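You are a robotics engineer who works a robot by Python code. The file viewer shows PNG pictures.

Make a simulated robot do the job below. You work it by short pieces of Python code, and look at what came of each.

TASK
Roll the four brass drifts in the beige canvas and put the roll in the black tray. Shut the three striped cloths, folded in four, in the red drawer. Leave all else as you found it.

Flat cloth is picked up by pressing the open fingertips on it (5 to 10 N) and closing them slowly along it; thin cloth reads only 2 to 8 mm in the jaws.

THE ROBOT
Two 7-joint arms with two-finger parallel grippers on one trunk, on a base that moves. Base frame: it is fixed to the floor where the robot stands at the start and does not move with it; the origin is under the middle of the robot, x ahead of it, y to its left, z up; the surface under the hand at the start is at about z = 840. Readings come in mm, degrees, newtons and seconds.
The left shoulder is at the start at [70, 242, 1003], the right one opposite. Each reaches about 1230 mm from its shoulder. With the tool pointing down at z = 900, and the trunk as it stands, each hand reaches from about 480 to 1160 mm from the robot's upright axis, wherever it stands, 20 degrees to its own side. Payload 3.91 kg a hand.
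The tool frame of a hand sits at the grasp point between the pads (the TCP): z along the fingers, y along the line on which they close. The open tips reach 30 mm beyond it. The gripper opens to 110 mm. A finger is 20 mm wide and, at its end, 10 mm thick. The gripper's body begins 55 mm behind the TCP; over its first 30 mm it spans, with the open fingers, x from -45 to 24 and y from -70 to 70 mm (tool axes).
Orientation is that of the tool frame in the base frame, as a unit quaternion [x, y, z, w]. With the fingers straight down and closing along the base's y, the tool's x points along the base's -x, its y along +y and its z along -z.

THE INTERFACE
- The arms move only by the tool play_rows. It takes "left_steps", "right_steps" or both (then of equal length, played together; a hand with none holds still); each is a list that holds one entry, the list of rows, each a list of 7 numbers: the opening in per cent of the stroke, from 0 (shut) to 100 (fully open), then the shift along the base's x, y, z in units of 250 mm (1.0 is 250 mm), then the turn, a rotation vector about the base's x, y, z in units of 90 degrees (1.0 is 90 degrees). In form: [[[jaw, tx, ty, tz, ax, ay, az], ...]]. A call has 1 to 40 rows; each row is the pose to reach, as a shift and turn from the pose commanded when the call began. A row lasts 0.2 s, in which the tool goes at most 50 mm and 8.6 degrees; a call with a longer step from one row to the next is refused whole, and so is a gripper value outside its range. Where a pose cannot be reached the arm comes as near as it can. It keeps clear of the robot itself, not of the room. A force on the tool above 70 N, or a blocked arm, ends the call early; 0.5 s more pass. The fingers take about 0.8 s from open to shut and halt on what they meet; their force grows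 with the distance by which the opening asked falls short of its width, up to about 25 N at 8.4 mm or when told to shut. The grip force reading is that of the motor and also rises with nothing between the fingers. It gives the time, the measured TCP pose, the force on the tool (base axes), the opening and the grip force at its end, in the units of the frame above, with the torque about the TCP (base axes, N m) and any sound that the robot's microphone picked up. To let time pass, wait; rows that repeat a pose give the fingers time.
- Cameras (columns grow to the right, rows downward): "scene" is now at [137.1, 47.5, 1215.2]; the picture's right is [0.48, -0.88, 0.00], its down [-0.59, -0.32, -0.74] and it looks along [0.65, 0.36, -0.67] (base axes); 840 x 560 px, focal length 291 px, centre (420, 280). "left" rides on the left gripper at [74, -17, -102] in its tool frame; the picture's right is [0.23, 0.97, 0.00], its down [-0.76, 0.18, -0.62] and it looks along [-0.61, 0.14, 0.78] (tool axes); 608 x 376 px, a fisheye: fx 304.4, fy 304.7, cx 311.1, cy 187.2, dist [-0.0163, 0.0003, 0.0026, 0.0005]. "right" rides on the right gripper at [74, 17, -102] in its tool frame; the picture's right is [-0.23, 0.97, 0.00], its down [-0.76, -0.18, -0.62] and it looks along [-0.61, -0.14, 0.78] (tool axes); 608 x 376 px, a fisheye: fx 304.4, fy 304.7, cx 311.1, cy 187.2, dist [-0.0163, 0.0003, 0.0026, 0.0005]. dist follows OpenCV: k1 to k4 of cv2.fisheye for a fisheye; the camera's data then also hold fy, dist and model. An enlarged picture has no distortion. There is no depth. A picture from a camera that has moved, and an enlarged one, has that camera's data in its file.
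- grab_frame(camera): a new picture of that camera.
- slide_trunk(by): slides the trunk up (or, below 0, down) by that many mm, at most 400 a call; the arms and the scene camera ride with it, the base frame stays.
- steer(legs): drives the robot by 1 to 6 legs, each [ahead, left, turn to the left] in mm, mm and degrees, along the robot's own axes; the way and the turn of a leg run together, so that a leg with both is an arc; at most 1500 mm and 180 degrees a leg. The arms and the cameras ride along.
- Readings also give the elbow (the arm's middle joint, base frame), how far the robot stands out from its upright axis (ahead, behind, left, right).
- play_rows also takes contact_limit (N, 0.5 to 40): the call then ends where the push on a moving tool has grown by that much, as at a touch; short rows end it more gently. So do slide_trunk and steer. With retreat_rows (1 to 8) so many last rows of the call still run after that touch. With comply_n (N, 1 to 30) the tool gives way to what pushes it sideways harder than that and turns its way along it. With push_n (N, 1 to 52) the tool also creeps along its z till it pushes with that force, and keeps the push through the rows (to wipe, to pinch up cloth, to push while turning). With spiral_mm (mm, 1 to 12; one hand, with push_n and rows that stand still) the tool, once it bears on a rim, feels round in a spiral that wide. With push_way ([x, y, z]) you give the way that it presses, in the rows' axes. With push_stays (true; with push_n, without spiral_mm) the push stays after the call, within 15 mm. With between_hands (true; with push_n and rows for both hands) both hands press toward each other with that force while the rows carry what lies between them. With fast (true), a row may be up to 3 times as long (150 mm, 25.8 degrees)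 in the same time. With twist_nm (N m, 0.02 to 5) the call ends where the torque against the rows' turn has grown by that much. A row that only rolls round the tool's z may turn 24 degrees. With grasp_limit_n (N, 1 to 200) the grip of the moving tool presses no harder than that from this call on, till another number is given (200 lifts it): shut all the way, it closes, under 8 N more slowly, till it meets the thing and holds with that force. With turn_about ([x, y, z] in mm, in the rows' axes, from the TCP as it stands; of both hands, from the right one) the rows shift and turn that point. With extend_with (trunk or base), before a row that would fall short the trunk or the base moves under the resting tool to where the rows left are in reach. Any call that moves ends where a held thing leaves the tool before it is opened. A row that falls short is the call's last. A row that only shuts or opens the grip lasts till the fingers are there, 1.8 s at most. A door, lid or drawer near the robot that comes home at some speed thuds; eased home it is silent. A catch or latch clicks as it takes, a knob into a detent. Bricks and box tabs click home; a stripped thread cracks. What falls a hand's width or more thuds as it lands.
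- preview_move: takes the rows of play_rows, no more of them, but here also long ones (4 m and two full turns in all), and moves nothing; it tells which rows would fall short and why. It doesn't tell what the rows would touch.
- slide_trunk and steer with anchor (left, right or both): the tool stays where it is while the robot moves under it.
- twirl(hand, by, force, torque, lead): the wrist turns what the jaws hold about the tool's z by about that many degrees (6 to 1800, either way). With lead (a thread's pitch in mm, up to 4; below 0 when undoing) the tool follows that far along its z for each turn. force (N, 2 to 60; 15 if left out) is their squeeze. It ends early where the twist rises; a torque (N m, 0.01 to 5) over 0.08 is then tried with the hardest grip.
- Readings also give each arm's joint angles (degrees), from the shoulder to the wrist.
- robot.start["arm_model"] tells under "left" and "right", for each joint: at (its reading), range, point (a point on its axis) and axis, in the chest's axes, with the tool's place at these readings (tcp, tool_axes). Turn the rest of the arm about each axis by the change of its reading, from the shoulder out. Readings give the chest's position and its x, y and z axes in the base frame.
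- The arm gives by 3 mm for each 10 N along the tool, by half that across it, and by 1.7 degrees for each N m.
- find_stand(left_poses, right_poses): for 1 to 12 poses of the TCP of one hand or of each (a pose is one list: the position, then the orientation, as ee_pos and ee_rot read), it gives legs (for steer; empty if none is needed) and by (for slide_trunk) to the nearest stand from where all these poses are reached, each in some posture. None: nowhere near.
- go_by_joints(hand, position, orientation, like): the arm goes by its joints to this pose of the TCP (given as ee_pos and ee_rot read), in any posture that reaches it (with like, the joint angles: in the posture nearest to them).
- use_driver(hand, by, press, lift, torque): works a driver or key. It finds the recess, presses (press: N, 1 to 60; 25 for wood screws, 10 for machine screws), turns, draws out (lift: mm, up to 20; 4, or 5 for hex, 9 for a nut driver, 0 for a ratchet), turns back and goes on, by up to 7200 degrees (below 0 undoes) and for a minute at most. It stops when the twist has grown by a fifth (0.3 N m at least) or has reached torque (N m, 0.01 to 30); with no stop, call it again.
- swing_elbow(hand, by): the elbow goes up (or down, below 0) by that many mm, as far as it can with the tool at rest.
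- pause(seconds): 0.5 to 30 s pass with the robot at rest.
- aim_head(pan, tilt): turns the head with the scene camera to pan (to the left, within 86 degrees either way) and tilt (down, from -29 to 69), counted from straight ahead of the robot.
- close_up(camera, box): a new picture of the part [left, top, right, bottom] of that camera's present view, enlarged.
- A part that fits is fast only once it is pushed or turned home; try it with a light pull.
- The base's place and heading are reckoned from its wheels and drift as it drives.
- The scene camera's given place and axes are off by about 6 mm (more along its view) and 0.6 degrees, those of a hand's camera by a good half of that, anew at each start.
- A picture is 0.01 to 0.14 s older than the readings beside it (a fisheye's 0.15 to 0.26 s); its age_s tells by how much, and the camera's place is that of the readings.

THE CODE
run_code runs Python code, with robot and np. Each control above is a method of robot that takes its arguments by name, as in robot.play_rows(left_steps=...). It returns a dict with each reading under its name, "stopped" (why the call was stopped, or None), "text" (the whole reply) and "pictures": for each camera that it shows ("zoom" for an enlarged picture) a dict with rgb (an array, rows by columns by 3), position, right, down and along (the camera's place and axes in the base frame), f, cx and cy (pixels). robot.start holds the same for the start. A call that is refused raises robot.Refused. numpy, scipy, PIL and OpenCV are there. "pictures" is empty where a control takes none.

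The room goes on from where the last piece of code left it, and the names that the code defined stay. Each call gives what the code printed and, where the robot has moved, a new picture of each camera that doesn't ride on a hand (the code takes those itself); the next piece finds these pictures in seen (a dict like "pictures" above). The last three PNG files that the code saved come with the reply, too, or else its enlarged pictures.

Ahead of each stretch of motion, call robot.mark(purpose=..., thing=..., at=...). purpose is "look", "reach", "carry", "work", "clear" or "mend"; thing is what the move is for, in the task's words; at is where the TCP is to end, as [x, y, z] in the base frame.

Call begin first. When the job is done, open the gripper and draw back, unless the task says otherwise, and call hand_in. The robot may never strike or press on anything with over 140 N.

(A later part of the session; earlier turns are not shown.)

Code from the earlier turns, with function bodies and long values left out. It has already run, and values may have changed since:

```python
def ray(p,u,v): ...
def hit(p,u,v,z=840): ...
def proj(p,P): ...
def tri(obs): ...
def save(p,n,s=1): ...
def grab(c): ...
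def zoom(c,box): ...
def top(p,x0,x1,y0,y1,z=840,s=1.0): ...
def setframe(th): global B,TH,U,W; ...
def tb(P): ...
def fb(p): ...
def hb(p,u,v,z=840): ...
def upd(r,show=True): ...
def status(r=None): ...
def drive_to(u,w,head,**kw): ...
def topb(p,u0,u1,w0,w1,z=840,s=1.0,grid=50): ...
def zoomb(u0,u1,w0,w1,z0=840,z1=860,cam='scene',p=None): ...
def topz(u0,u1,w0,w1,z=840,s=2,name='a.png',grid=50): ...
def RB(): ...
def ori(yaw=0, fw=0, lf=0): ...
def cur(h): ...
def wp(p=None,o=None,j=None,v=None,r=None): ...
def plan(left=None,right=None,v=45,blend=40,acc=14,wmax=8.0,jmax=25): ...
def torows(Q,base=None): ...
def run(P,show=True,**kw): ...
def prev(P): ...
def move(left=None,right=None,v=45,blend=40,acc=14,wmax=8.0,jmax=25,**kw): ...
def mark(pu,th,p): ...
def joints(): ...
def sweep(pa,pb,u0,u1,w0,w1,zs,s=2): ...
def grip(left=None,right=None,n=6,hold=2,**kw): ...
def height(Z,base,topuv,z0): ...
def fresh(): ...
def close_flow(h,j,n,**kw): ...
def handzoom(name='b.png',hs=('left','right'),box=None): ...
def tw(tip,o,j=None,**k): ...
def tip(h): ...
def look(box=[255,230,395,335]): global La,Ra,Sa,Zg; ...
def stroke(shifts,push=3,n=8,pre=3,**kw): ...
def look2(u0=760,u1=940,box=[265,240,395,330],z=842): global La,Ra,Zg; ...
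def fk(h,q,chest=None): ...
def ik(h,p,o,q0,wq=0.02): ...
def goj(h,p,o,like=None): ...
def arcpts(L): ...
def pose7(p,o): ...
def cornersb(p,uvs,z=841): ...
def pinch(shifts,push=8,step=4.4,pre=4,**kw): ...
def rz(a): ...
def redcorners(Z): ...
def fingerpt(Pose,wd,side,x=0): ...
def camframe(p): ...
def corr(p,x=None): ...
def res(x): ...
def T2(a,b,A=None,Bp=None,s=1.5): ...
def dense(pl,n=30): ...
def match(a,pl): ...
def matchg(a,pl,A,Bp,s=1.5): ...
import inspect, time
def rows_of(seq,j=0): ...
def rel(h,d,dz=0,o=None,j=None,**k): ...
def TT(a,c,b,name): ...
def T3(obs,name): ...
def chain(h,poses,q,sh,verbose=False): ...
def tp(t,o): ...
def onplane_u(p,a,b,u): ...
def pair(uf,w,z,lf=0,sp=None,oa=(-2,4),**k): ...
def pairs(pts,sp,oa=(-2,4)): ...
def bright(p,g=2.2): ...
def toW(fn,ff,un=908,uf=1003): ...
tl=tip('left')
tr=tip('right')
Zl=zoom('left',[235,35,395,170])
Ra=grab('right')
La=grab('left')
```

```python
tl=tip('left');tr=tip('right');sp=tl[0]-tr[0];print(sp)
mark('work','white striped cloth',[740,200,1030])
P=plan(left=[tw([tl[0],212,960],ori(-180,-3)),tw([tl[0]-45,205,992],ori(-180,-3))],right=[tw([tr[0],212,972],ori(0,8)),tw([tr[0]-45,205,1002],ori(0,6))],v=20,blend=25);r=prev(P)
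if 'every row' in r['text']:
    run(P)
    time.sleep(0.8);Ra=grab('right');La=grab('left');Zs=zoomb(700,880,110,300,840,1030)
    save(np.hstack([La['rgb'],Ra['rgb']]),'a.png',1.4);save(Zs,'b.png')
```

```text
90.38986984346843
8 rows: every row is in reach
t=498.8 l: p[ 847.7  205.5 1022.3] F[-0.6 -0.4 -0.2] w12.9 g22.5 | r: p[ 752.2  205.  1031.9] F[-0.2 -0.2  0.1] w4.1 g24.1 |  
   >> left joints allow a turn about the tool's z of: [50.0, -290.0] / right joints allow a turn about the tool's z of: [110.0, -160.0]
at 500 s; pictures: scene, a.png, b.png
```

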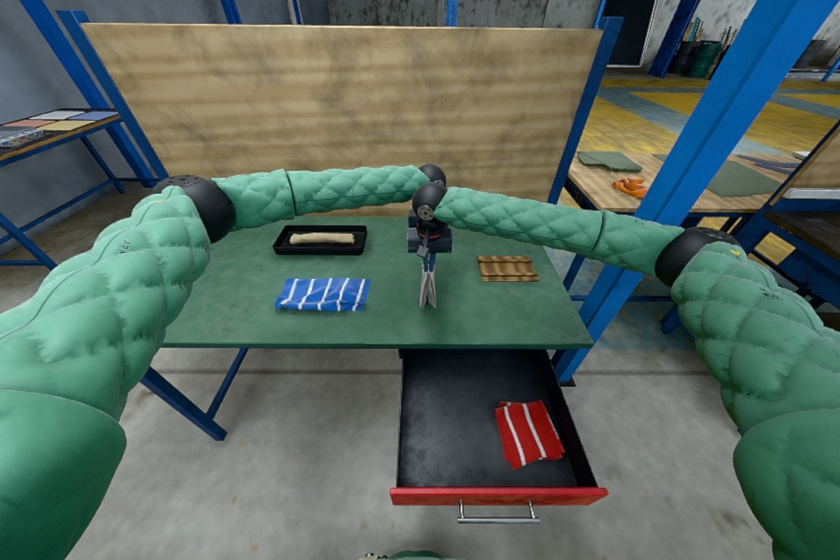

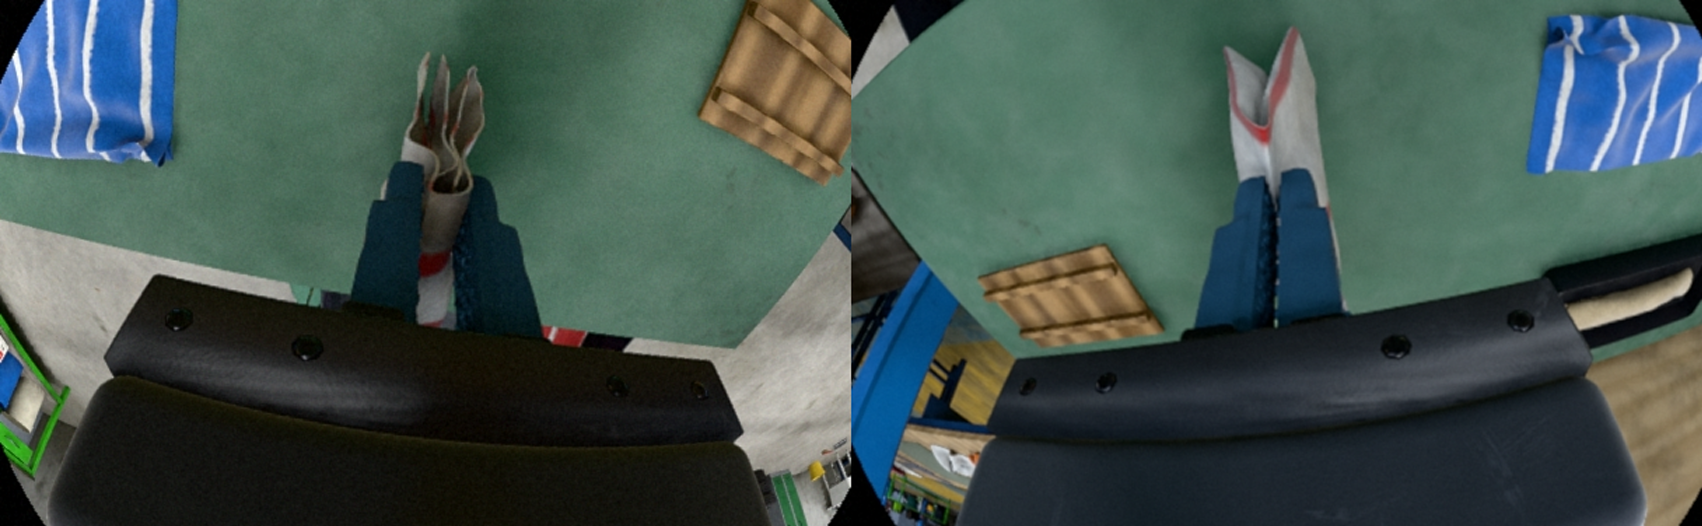

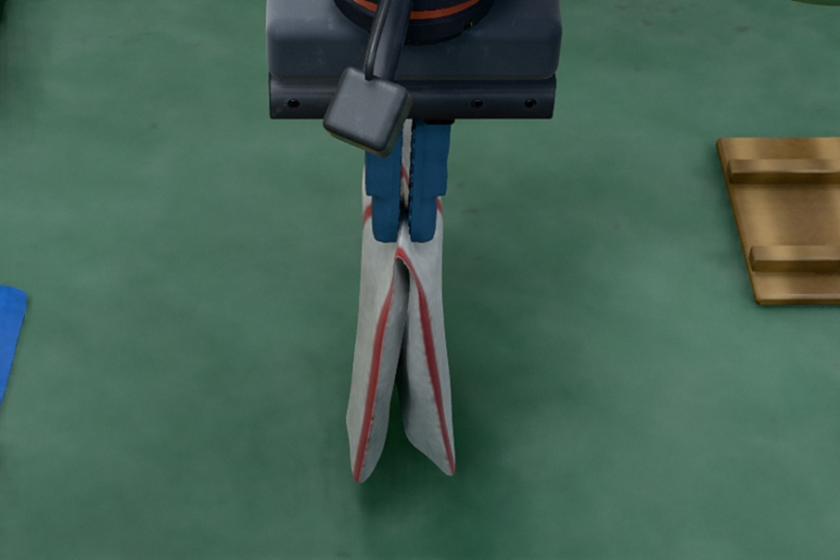

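```python
def pairs2(pts,sp,oa):
    L=[];Rr=[]
    for (uf,w,z,lf,dw,dz,k) in pts:
        L.append(tw([uf,w+dw,z+dz],ori(-180,oa[0],lf),**k));Rr.append(tw([uf-sp,w,z],ori(0,oa[1],lf),**k))
    return L,Rr
pts=[(570,100,1000,0,0,-10,dict(v=30,r=45)),(497,60,920,0,0,-10,dict(v=30,r=40)),(497,55,812,0,0,-10,dict(v=24,r=12)),(497,70,793,0,0,-10,dict(v=13,r=8)),(497,90,778,-3,0,-10,dict(v=14,r=10)),
     (497,132,764,-8,-4,-9,dict(v=15)),(497,187,731,-12,-8,-5,dict(v=15)),(497,233,695,-12,-10,0,dict(v=12))]
Lw,Rw=pairs2(pts,sp,(-3,6))
P=plan(Lw,Rw,v=15,blend=22);r=prev(P)
if 'every row' in r['text']:
    mark('carry','white striped cloth',[403,239,724])
    run(P)
    time.sleep(0.8);Ra=grab('right');La=grab('left');Zs=zoomb(330,580,0,290,660,760)
    save(np.hstack([La['rgb'],Ra['rgb']]),'a.png',1.4);save(Zs,'b.png');joints()
```

```text
36 rows: every row is in reach
t=508.6 l: p[497.6 230.1 724.7] F[-1.6 -0.7 -1. ] w9.4 g22.9 | r: p[403. 239. 725.] F[ 0.5 -0.5  0.9] w4.1 g23.8 |  
   >> left joints allow a turn about the tool's z of: [100.0, -300.0] / right joints allow a turn about the tool's z of: [140.0, -170.0]
left [67.3, 30.4, -113.0, 111.6, 59.5, -55.8, -89.1] elbow [ 486.7  723.5 1124. ]
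right [51.1, 26.1, -103.0, 118.2, 40.4, -95.8, 99.2] elbow [ 428.5 -210.9 1003. ]
at 509 s; pictures: scene, a.png, b.png
```

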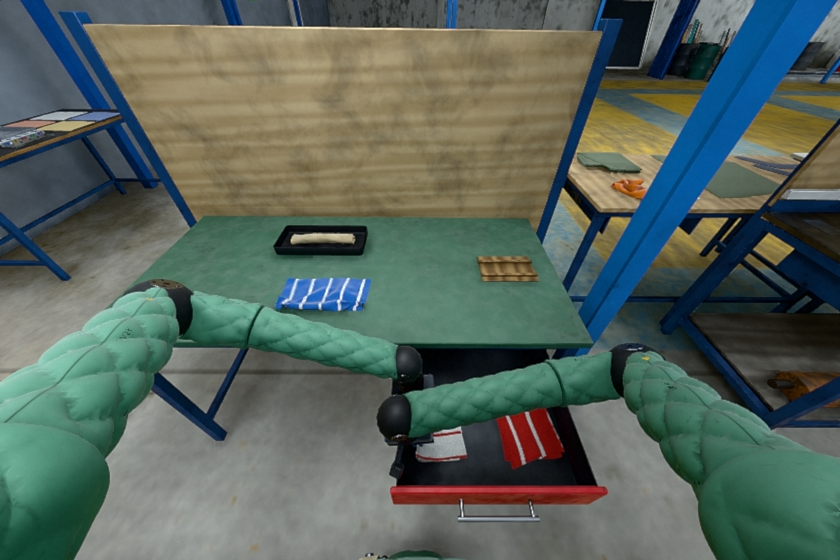

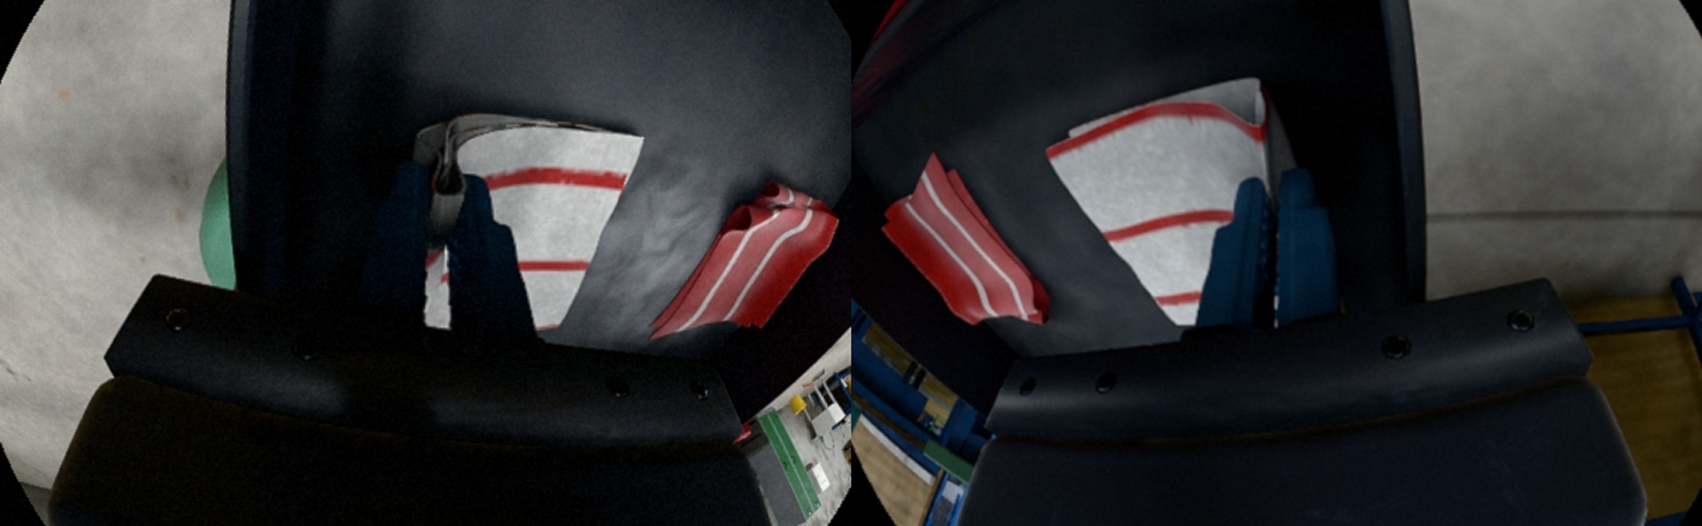

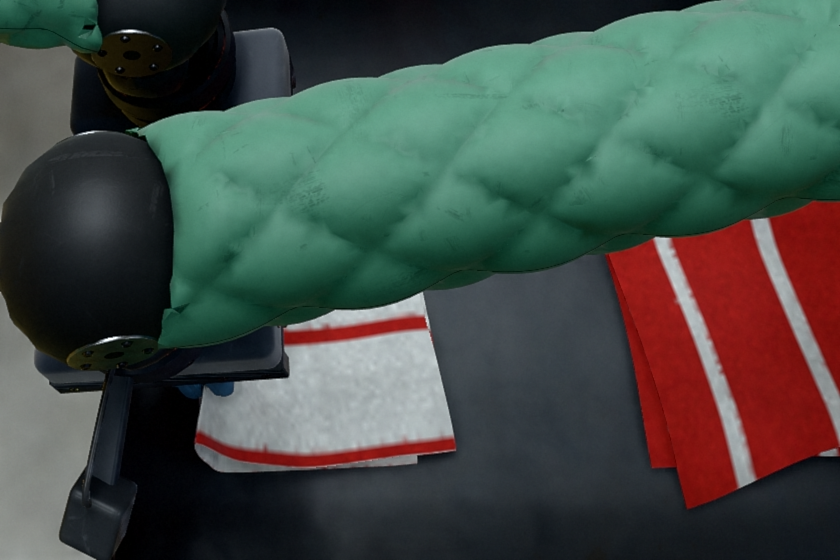

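```python
mark('clear','white striped cloth',[403,250,780])
move(left=[wp(cur('left')[0]+[0,4,1],None,24,r=0)],right=[wp(cur('right')[0]+[0,3,1],None,20,r=0)],v=6,jmax=10)
Lw=[rel('left',55,j=26,v=20,r=15),tw([497,265,850],ori(-180,-3,-4),32,v=35),tw([640,400,935],ori(-180,-3),36),tw([835,535,925],ori(-180,-4),40),tw([876,546,890],ori(-180,-5),40,v=25)]
Rw=[rel('right',55,j=22),tw([400,268,850],ori(0,6,-4),30),tw([530,400,935],ori(0,8),36),tw([730,538,925],ori(0,11),40),tw([778,551,890],ori(0,12),40)]
P=plan(Lw,Rw,v=45,blend=45);r=prev(P)
if 'every row' in r['text']:
    mark('reach','blue striped cloth',[772,551,919])
    run(P)
    time.sleep(0.5);Ra=grab('right');La=grab('left')
    save(np.hstack([La['rgb'],Ra['rgb']]),'a.png',1.4)
    save(np.vstack([topb(La,815,915,380,720,845,3,25),topb(Ra,715,815,380,720,845,3,25)]),'b.png')
    Zs=zoomb(330,580,-180,290,660,700);save(Zs,'c.png')
```

```text
t=510.4 l: p[498.3 233.7 725.5] F[ 0.  -0.9 -0.4] w22.4 g0.0 | r: p[402.5 241.4 725.6] F[-0.4 -0.4  0.3] w18.8 g0.2 |  
   >> left joints allow a turn about the tool's z of: [100.0, -160.0] / right joints allow a turn about the tool's z of: [140.0, -170.0]
20 rows: every row is in reach
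t=515.5 l: p[878.8 546.1 919.7] F[-0.5 -0.   0.2] w39.3 g0.1 | r: p[772.2 551.5 918.2] F[-0.1 -0.1  0.5] w40.7 g0.2 |  
   >> left joints allow a turn about the tool's z of: [20.0, -320.0] / right joints allow a turn about the tool's z of: [120.0, -250.0]
at 516 s; pictures: scene, a.png, b.png, c.png
```

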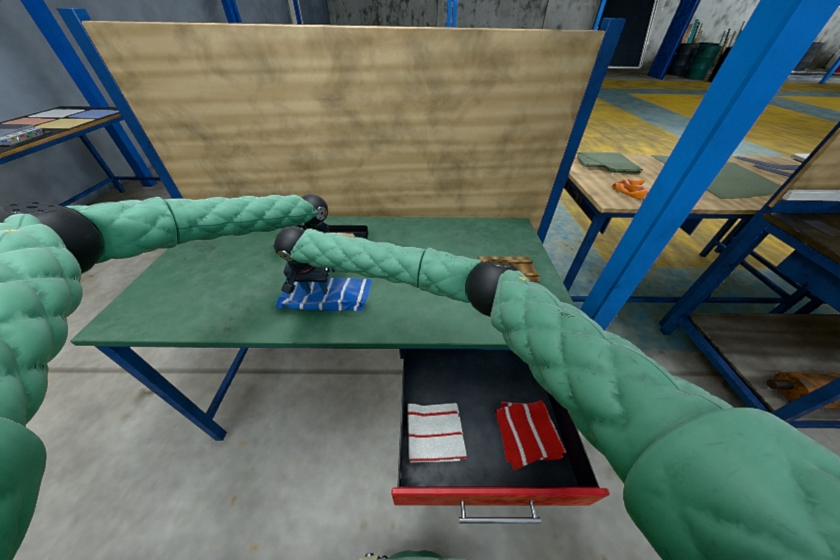

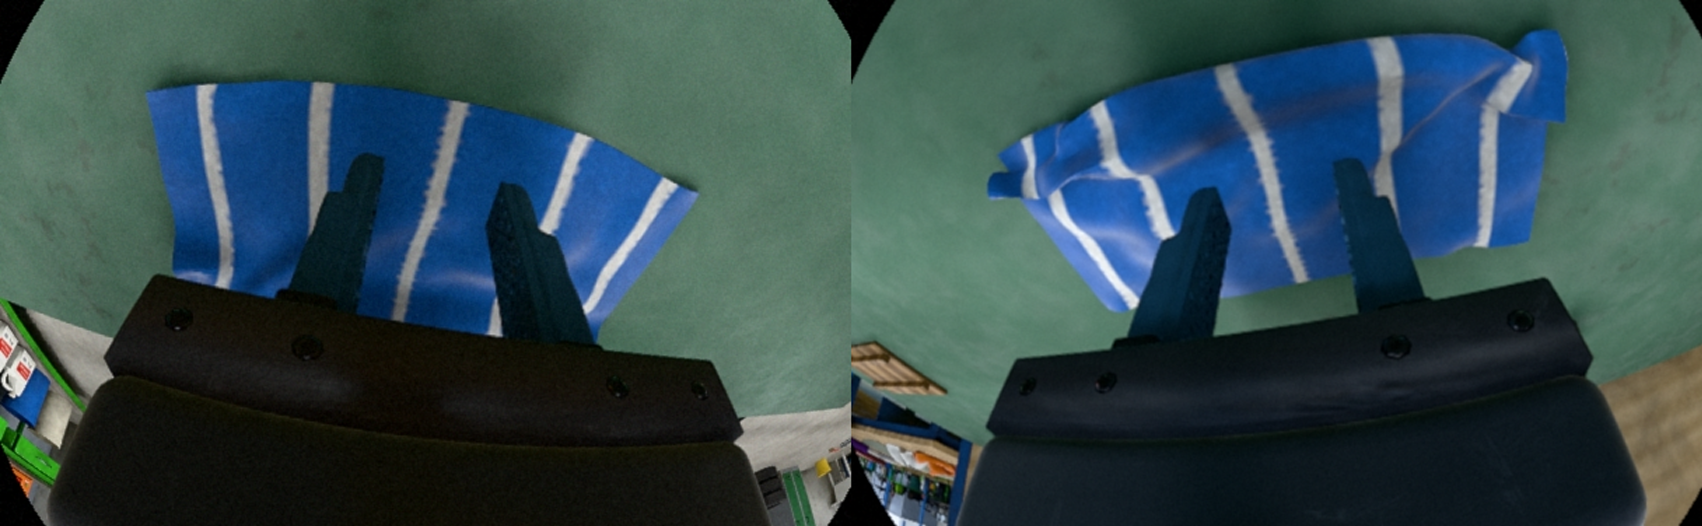

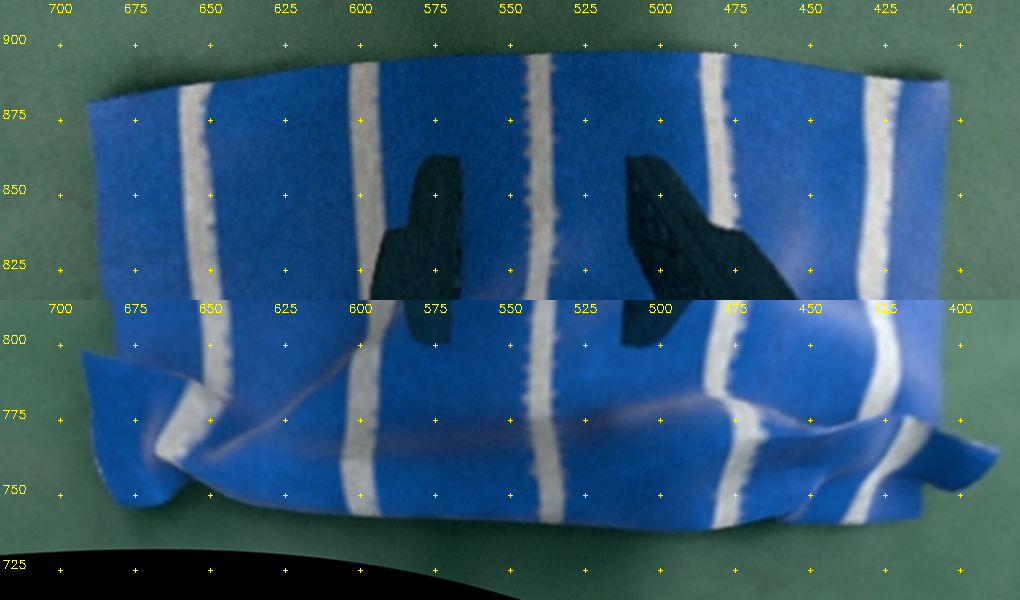

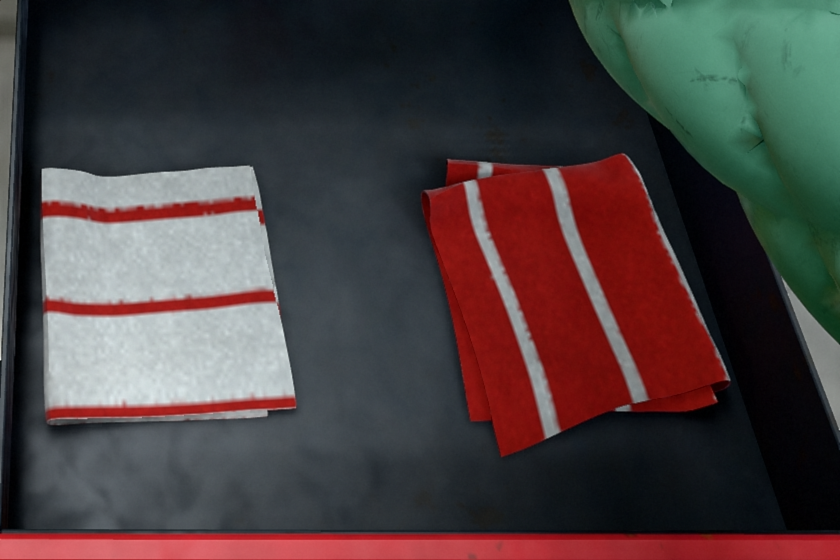

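```python
Za=zoom('left',[90,40,200,150]);Zb=zoom('left',[410,95,520,205])
save(np.hstack([bright(Za,1.4),bright(Zb,1.4)]),'a.png',1.2)
Zc=zoom('right',[430,10,530,190]);Zd_=zoom('right',[85,80,215,235])
save(np.hstack([bright(Zd_,1.4),bright(Zc,1.4)]),'b.png',1.2)
Zs=zoomb(720,920,380,720,840,880);save(Zs,'c.png')
```

```text
at 516 s; pictures: a.png, b.png, c.png
```

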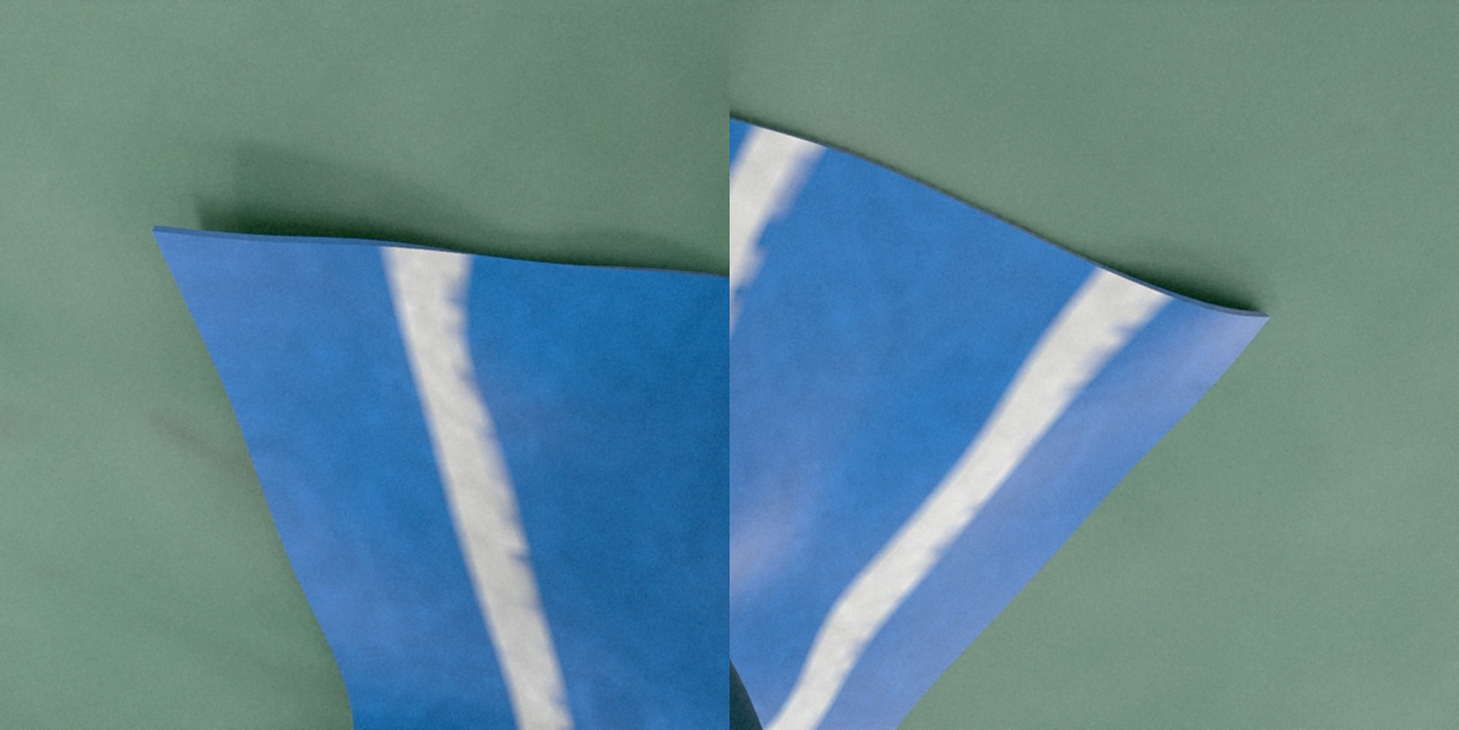

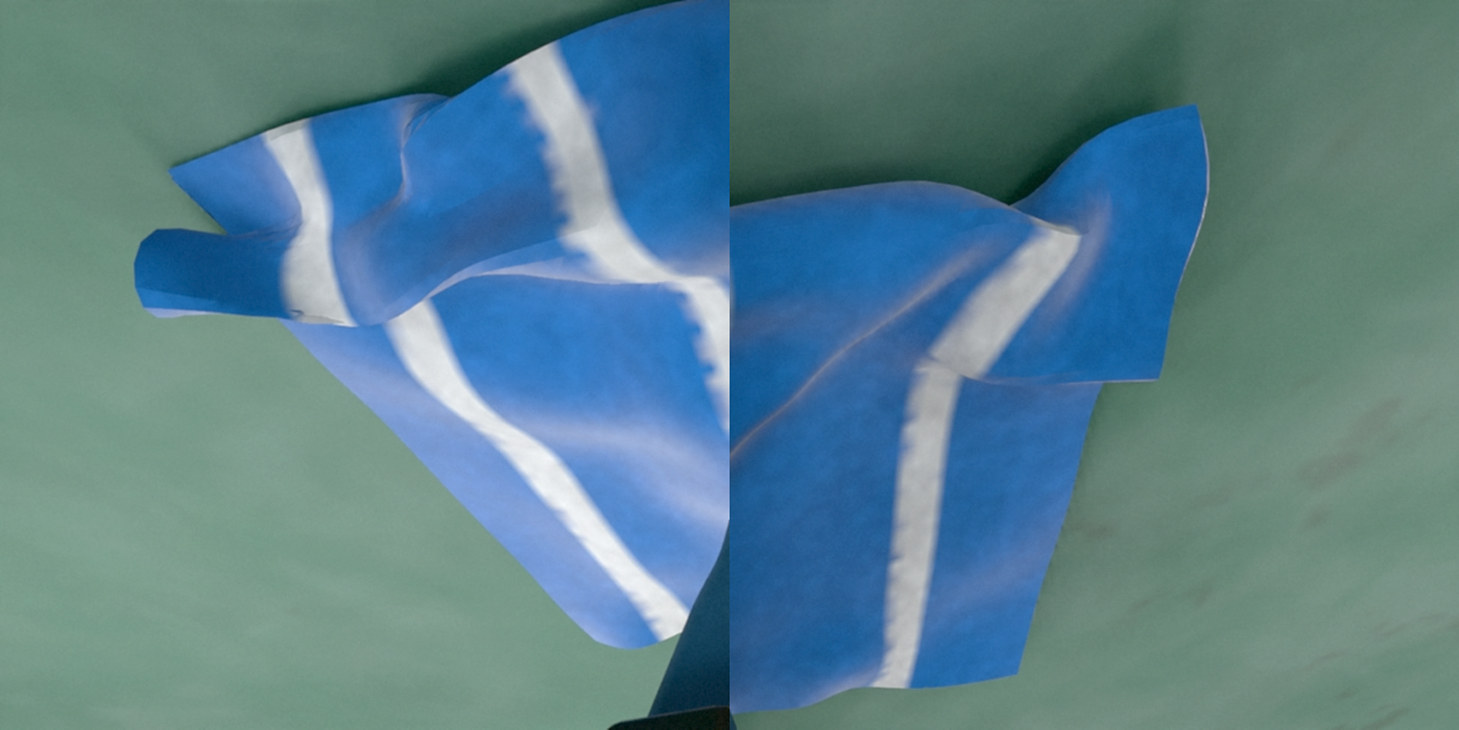

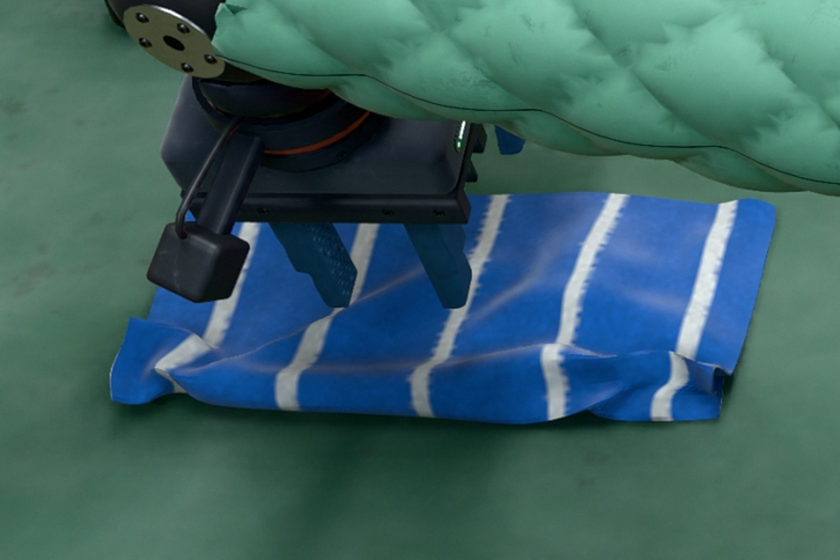

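```python
x0=608*1.2
T3([(Za,155/1.2,229/1.2),(Zc,(1018-x0)/1.2,673/1.2)],'B')
T3([(Zb,(1268-x0)/1.2,317/1.2),(corr(Zs),776,207)],'C')
mark('mend','blue striped cloth',[862,426,912])
P=plan(left=[tw([880,610,900],ori(-140,-3),36),tw([862,668,882],ori(-90,-2),33)],right=[tw([790,480,900],ori(40,6),36),tw([864,426,882],ori(90,-2),33)],v=35,blend=40);r=prev(P)
if 'every row' in r['text']:
    run(P)
    time.sleep(0.5);Ra=grab('right');La=grab('left')
    save(np.hstack([La['rgb'],Ra['rgb']]),'a.png',1.4)
    save(np.hstack([topb(La,740,920,610,720,845,5,10),topb(Ra,740,920,380,490,845,5,10)]),'b.png')
```

```text
B [883.5 685.7 850.2] [0.6 0.6]
C [886.9 399.9 841.8] [0.4 0.4]
15 rows: every row is in reach
t=519.6 l: p[863.4 667.7 911.8] F[-0.6 -0.4  0. ] w33.5 g0.0 | r: p[864.6 426.6 913.3] F[-0.2 -0.   0.4] w34.9 g0.2 |  
   >> left joints allow a turn about the tool's z of: [110.0, -230.0] / right joints allow a turn about the tool's z of: [210.0, -130.0]
at 520 s; pictures: scene, a.png, b.png
```

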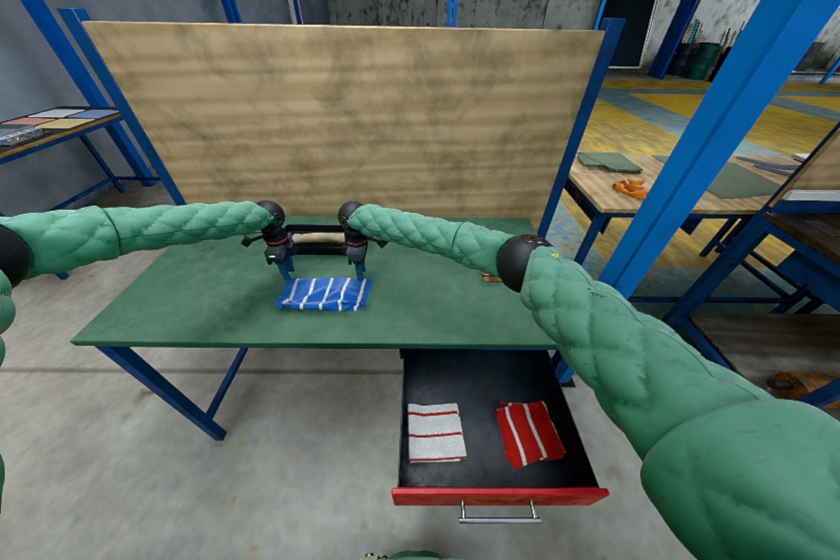

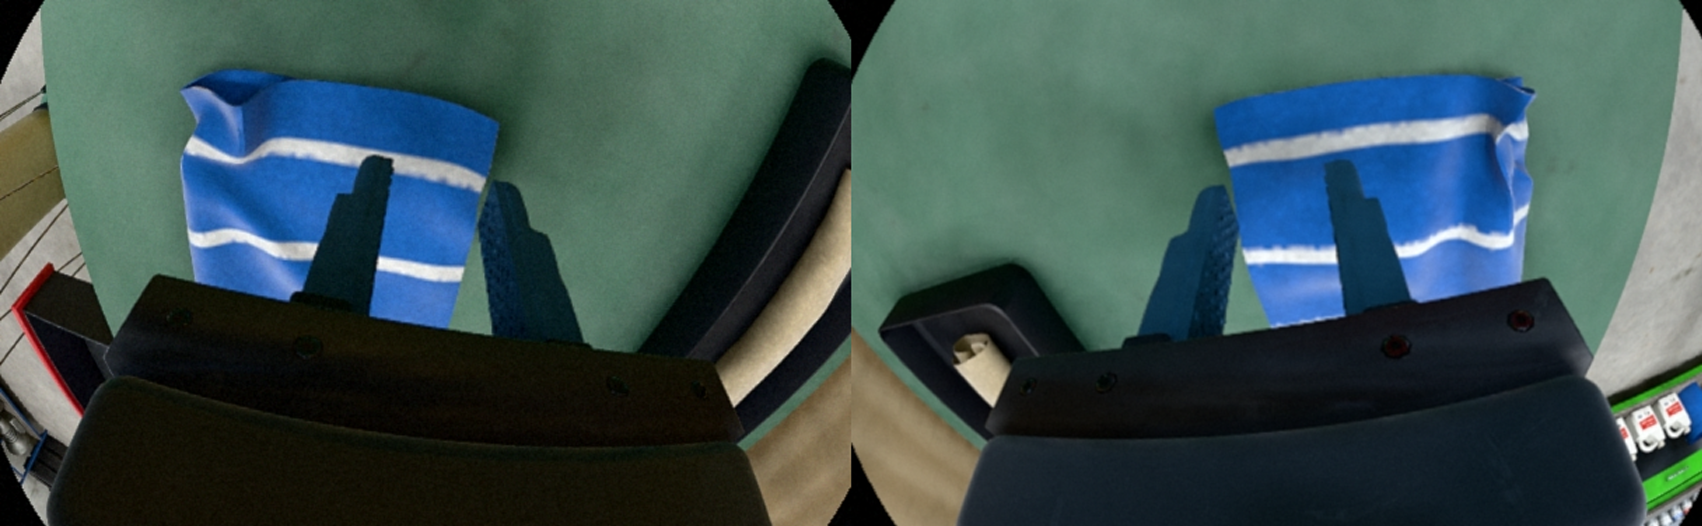

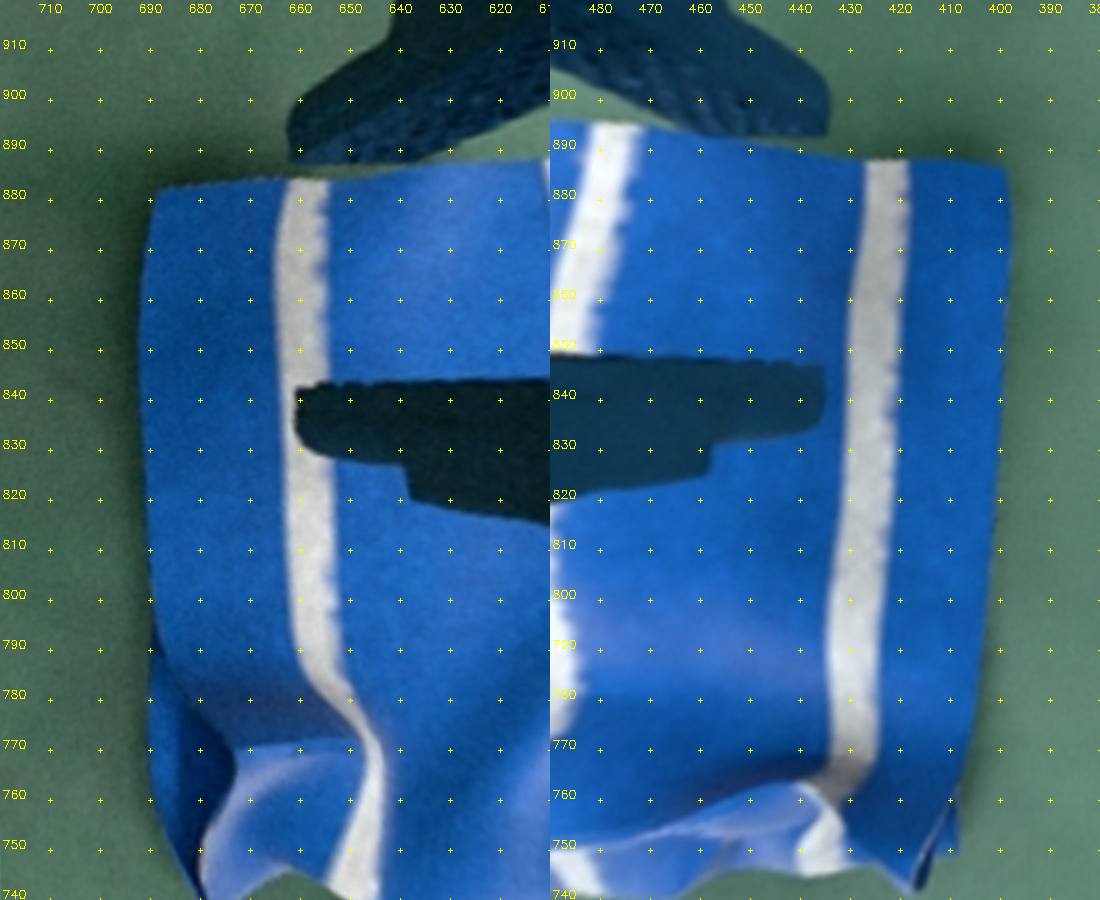

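```python
mark('mend','blue striped cloth',[859,421,873])
move(left=[tw([857,668,845.5],ori(-90,-1.5),33)],right=[tw([858,421,845.5],ori(88,-1.5),33)],v=14)
pinch({'left':[0,0,0],'right':[0,0,0]},push=8)
fresh();handzoom('a.png');print(tip('left'),tip('right'))
```

```text
t=521.2 l: p[857.3 667.6 875.6] F[-0.4 -0.   0. ] w33.5 g0.0 | r: p[859.6 420.6 875.5] F[-0.4 -0.1  0.4] w32.8 g0.1 |  
   >> left joints allow a turn about the tool's z of: [110.0, -230.0] / right joints allow a turn about the tool's z of: [210.0, -140.0]
t=529.5 l: p[858.2 667.9 871.5] F[-1.2  0.5 10.7] w2.7 g19.7 | r: p[859.3 421.  872.4] F[-0.8 -0.8  7.6] w2.9 g6.8 |  
   >> left joints allow a turn about the tool's z of: [110.0, -230.0] / right joints allow a turn about the tool's z of: [210.0, -140.0]
[857.6 667.9 841.5] [858.5 421.  842.4]
at 530 s; pictures: scene, a.png
```

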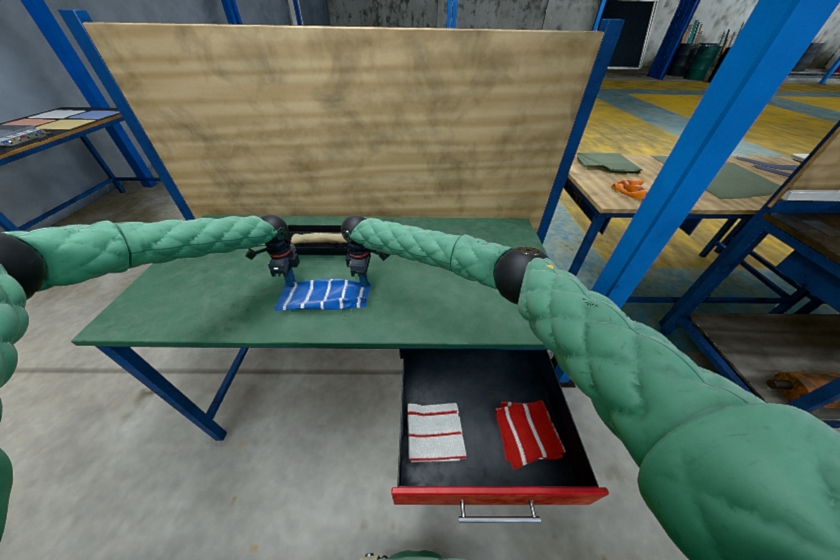

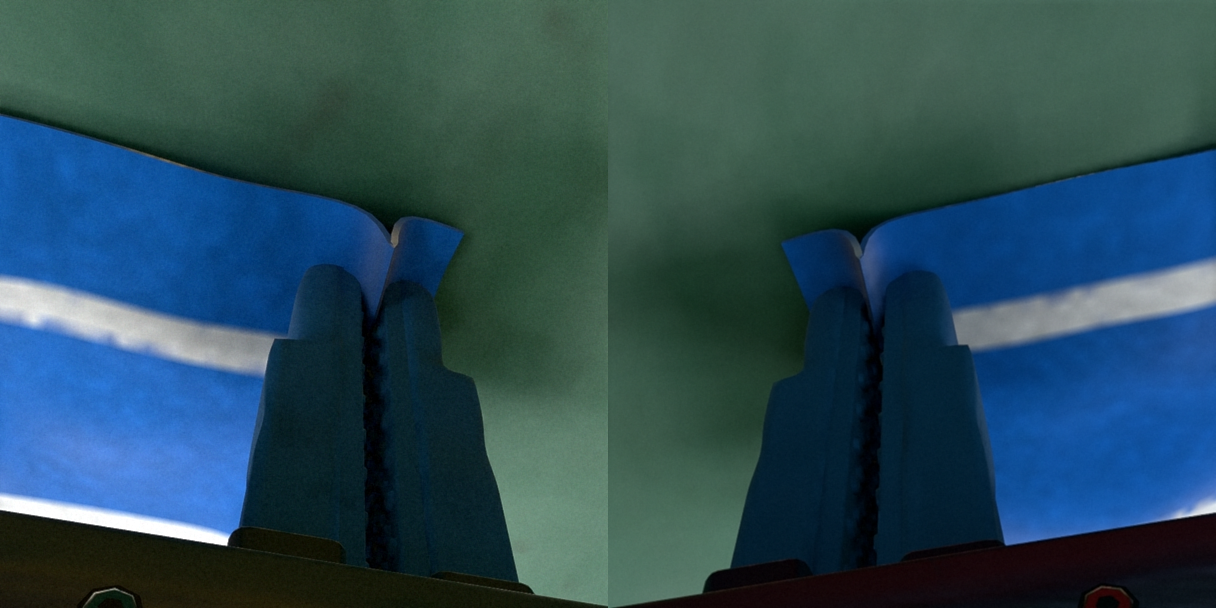

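```python
sw=248.5
def side(pts,sw):
    L=[];Rr=[]
    for u,w,z,t,k in pts:
        L.append(tw([u,w+sw/2,z],ori(-90,t),**k));Rr.append(tw([u,w-sw/2,z],ori(90,t),**k))
    return L,Rr
Lw,Rw=side([(835,544.5,900,0,dict(v=20)),(770,544.5,985,0,dict(v=25)),(790,540,1125,0,dict(v=28)),(885,330,1135,0,dict(v=32))],sw)
P=plan(Lw,Rw,v=28,blend=45);r=prev(P)
if 'every row' in r['text']:
    mark('mend','blue striped cloth',[885,206,1165])
    run(P)
    time.sleep(1.2);Ra=grab('right');La=grab('left');Zs=zoomb(850,920,150,510,840,1160)
    save(np.hstack([La['rgb'],Ra['rgb']]),'a.png',1.4);save(Zs,'b.png')
```

```text
21 rows: every row is in reach
t=534.2 l: p[ 883.7  454.6 1160.7] F[-0.4 -0.2  0. ] w2.5 g19.4 | r: p[ 885.   206.3 1162.2] F[-0.5 -0.4  0.3] w2.8 g6.5 |  
   >> left joints allow a turn about the tool's z of: [120.0, -220.0] / right joints allow a turn about the tool's z of: [210.0, -130.0]
at 536 s; pictures: scene, a.png, b.png
```

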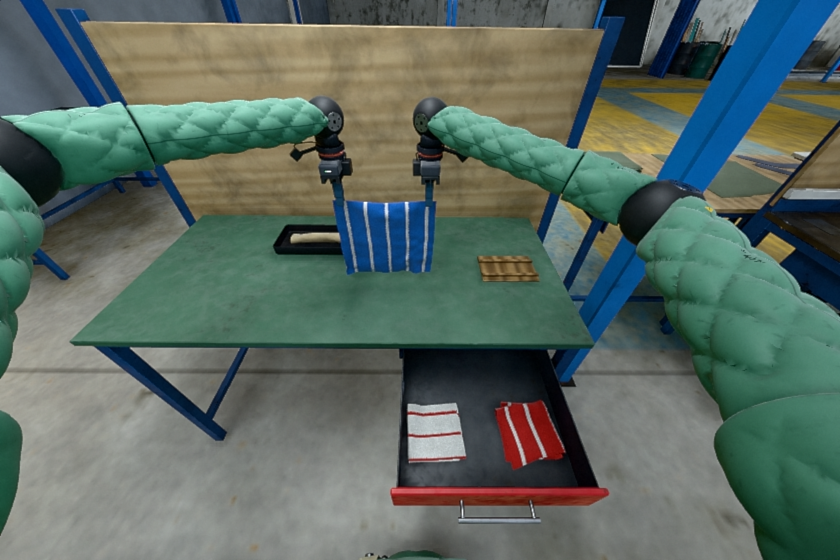

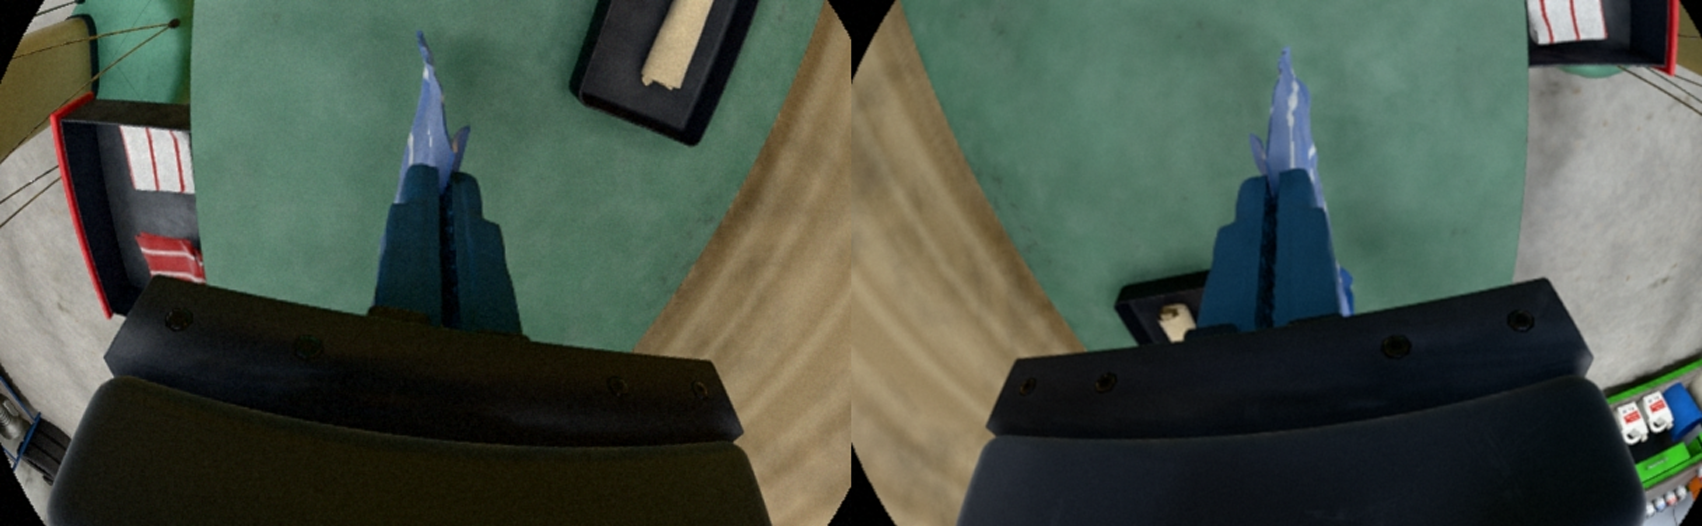

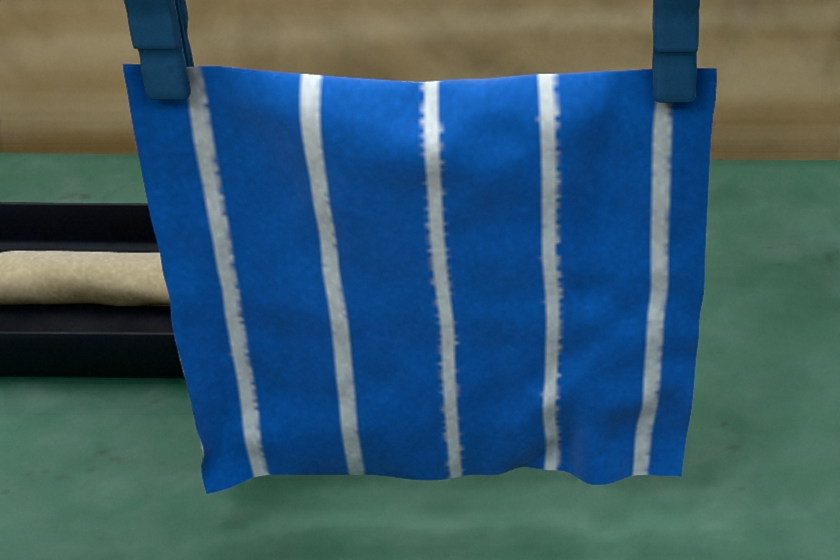

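```python
c=corr(Zs);zb=[onplane_u(c,*q,885)[2] for q in[(207,492),(450,478),(682,474)]];print(zb,tip('left'),tip('right'))
Lh=tip('right')[2]-np.mean(zb);print(Lh)
sw=251
Lw,Rw=side([(895,330,840+Lh+12,0,dict(v=14,r=8)),(870,330,840+Lh-10,3,dict(v=15,r=12)),(800,330,840+Lh-70,10,dict(v=20)),(705,330,935,10,dict(v=20))],sw)
P=plan(Lw,Rw,v=20,blend=25);r=prev(P)
if 'every row' in r['text']:
    mark('work','blue striped cloth',[700,205,965])
    run(P)
    time.sleep(0.8);Ra=grab('right');La=grab('left');Zs=zoomb(690,930,150,510,840,940)
    save(np.hstack([La['rgb'],Ra['rgb']]),'a.png',1.4);save(Zs,'b.png')
    save(np.hstack([topb(La,740,920,330,500,841.5,3,10*2),topb(Ra,740,920,160,330,841.5,3,20),topb(corr(Zs),740,920,160,500,841.5,3,20)]),'c.png',0.9)
```

```text
[np.float64(866.2592315686552), np.float64(877.3553104736719), np.float64(880.4297003067993)] [ 883.6  454.5 1130.7] [ 884.9  206.2 1132.2]
257.5196051232716
17 rows: every row is in reach
t=540.9 l: p[699.8 455.5 964.4] F[-0.2 -0.9  0.2] w2.5 g19.6 | r: p[699.5 203.9 964.6] F[0.  0.  0.2] w2.8 g6.0 |  
   >> left joints allow a turn about the tool's z of: [150.0, -200.0] / right joints allow a turn about the tool's z of: [210.0, -160.0]
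at 541 s; pictures: scene, a.png, b.png, c.png
```

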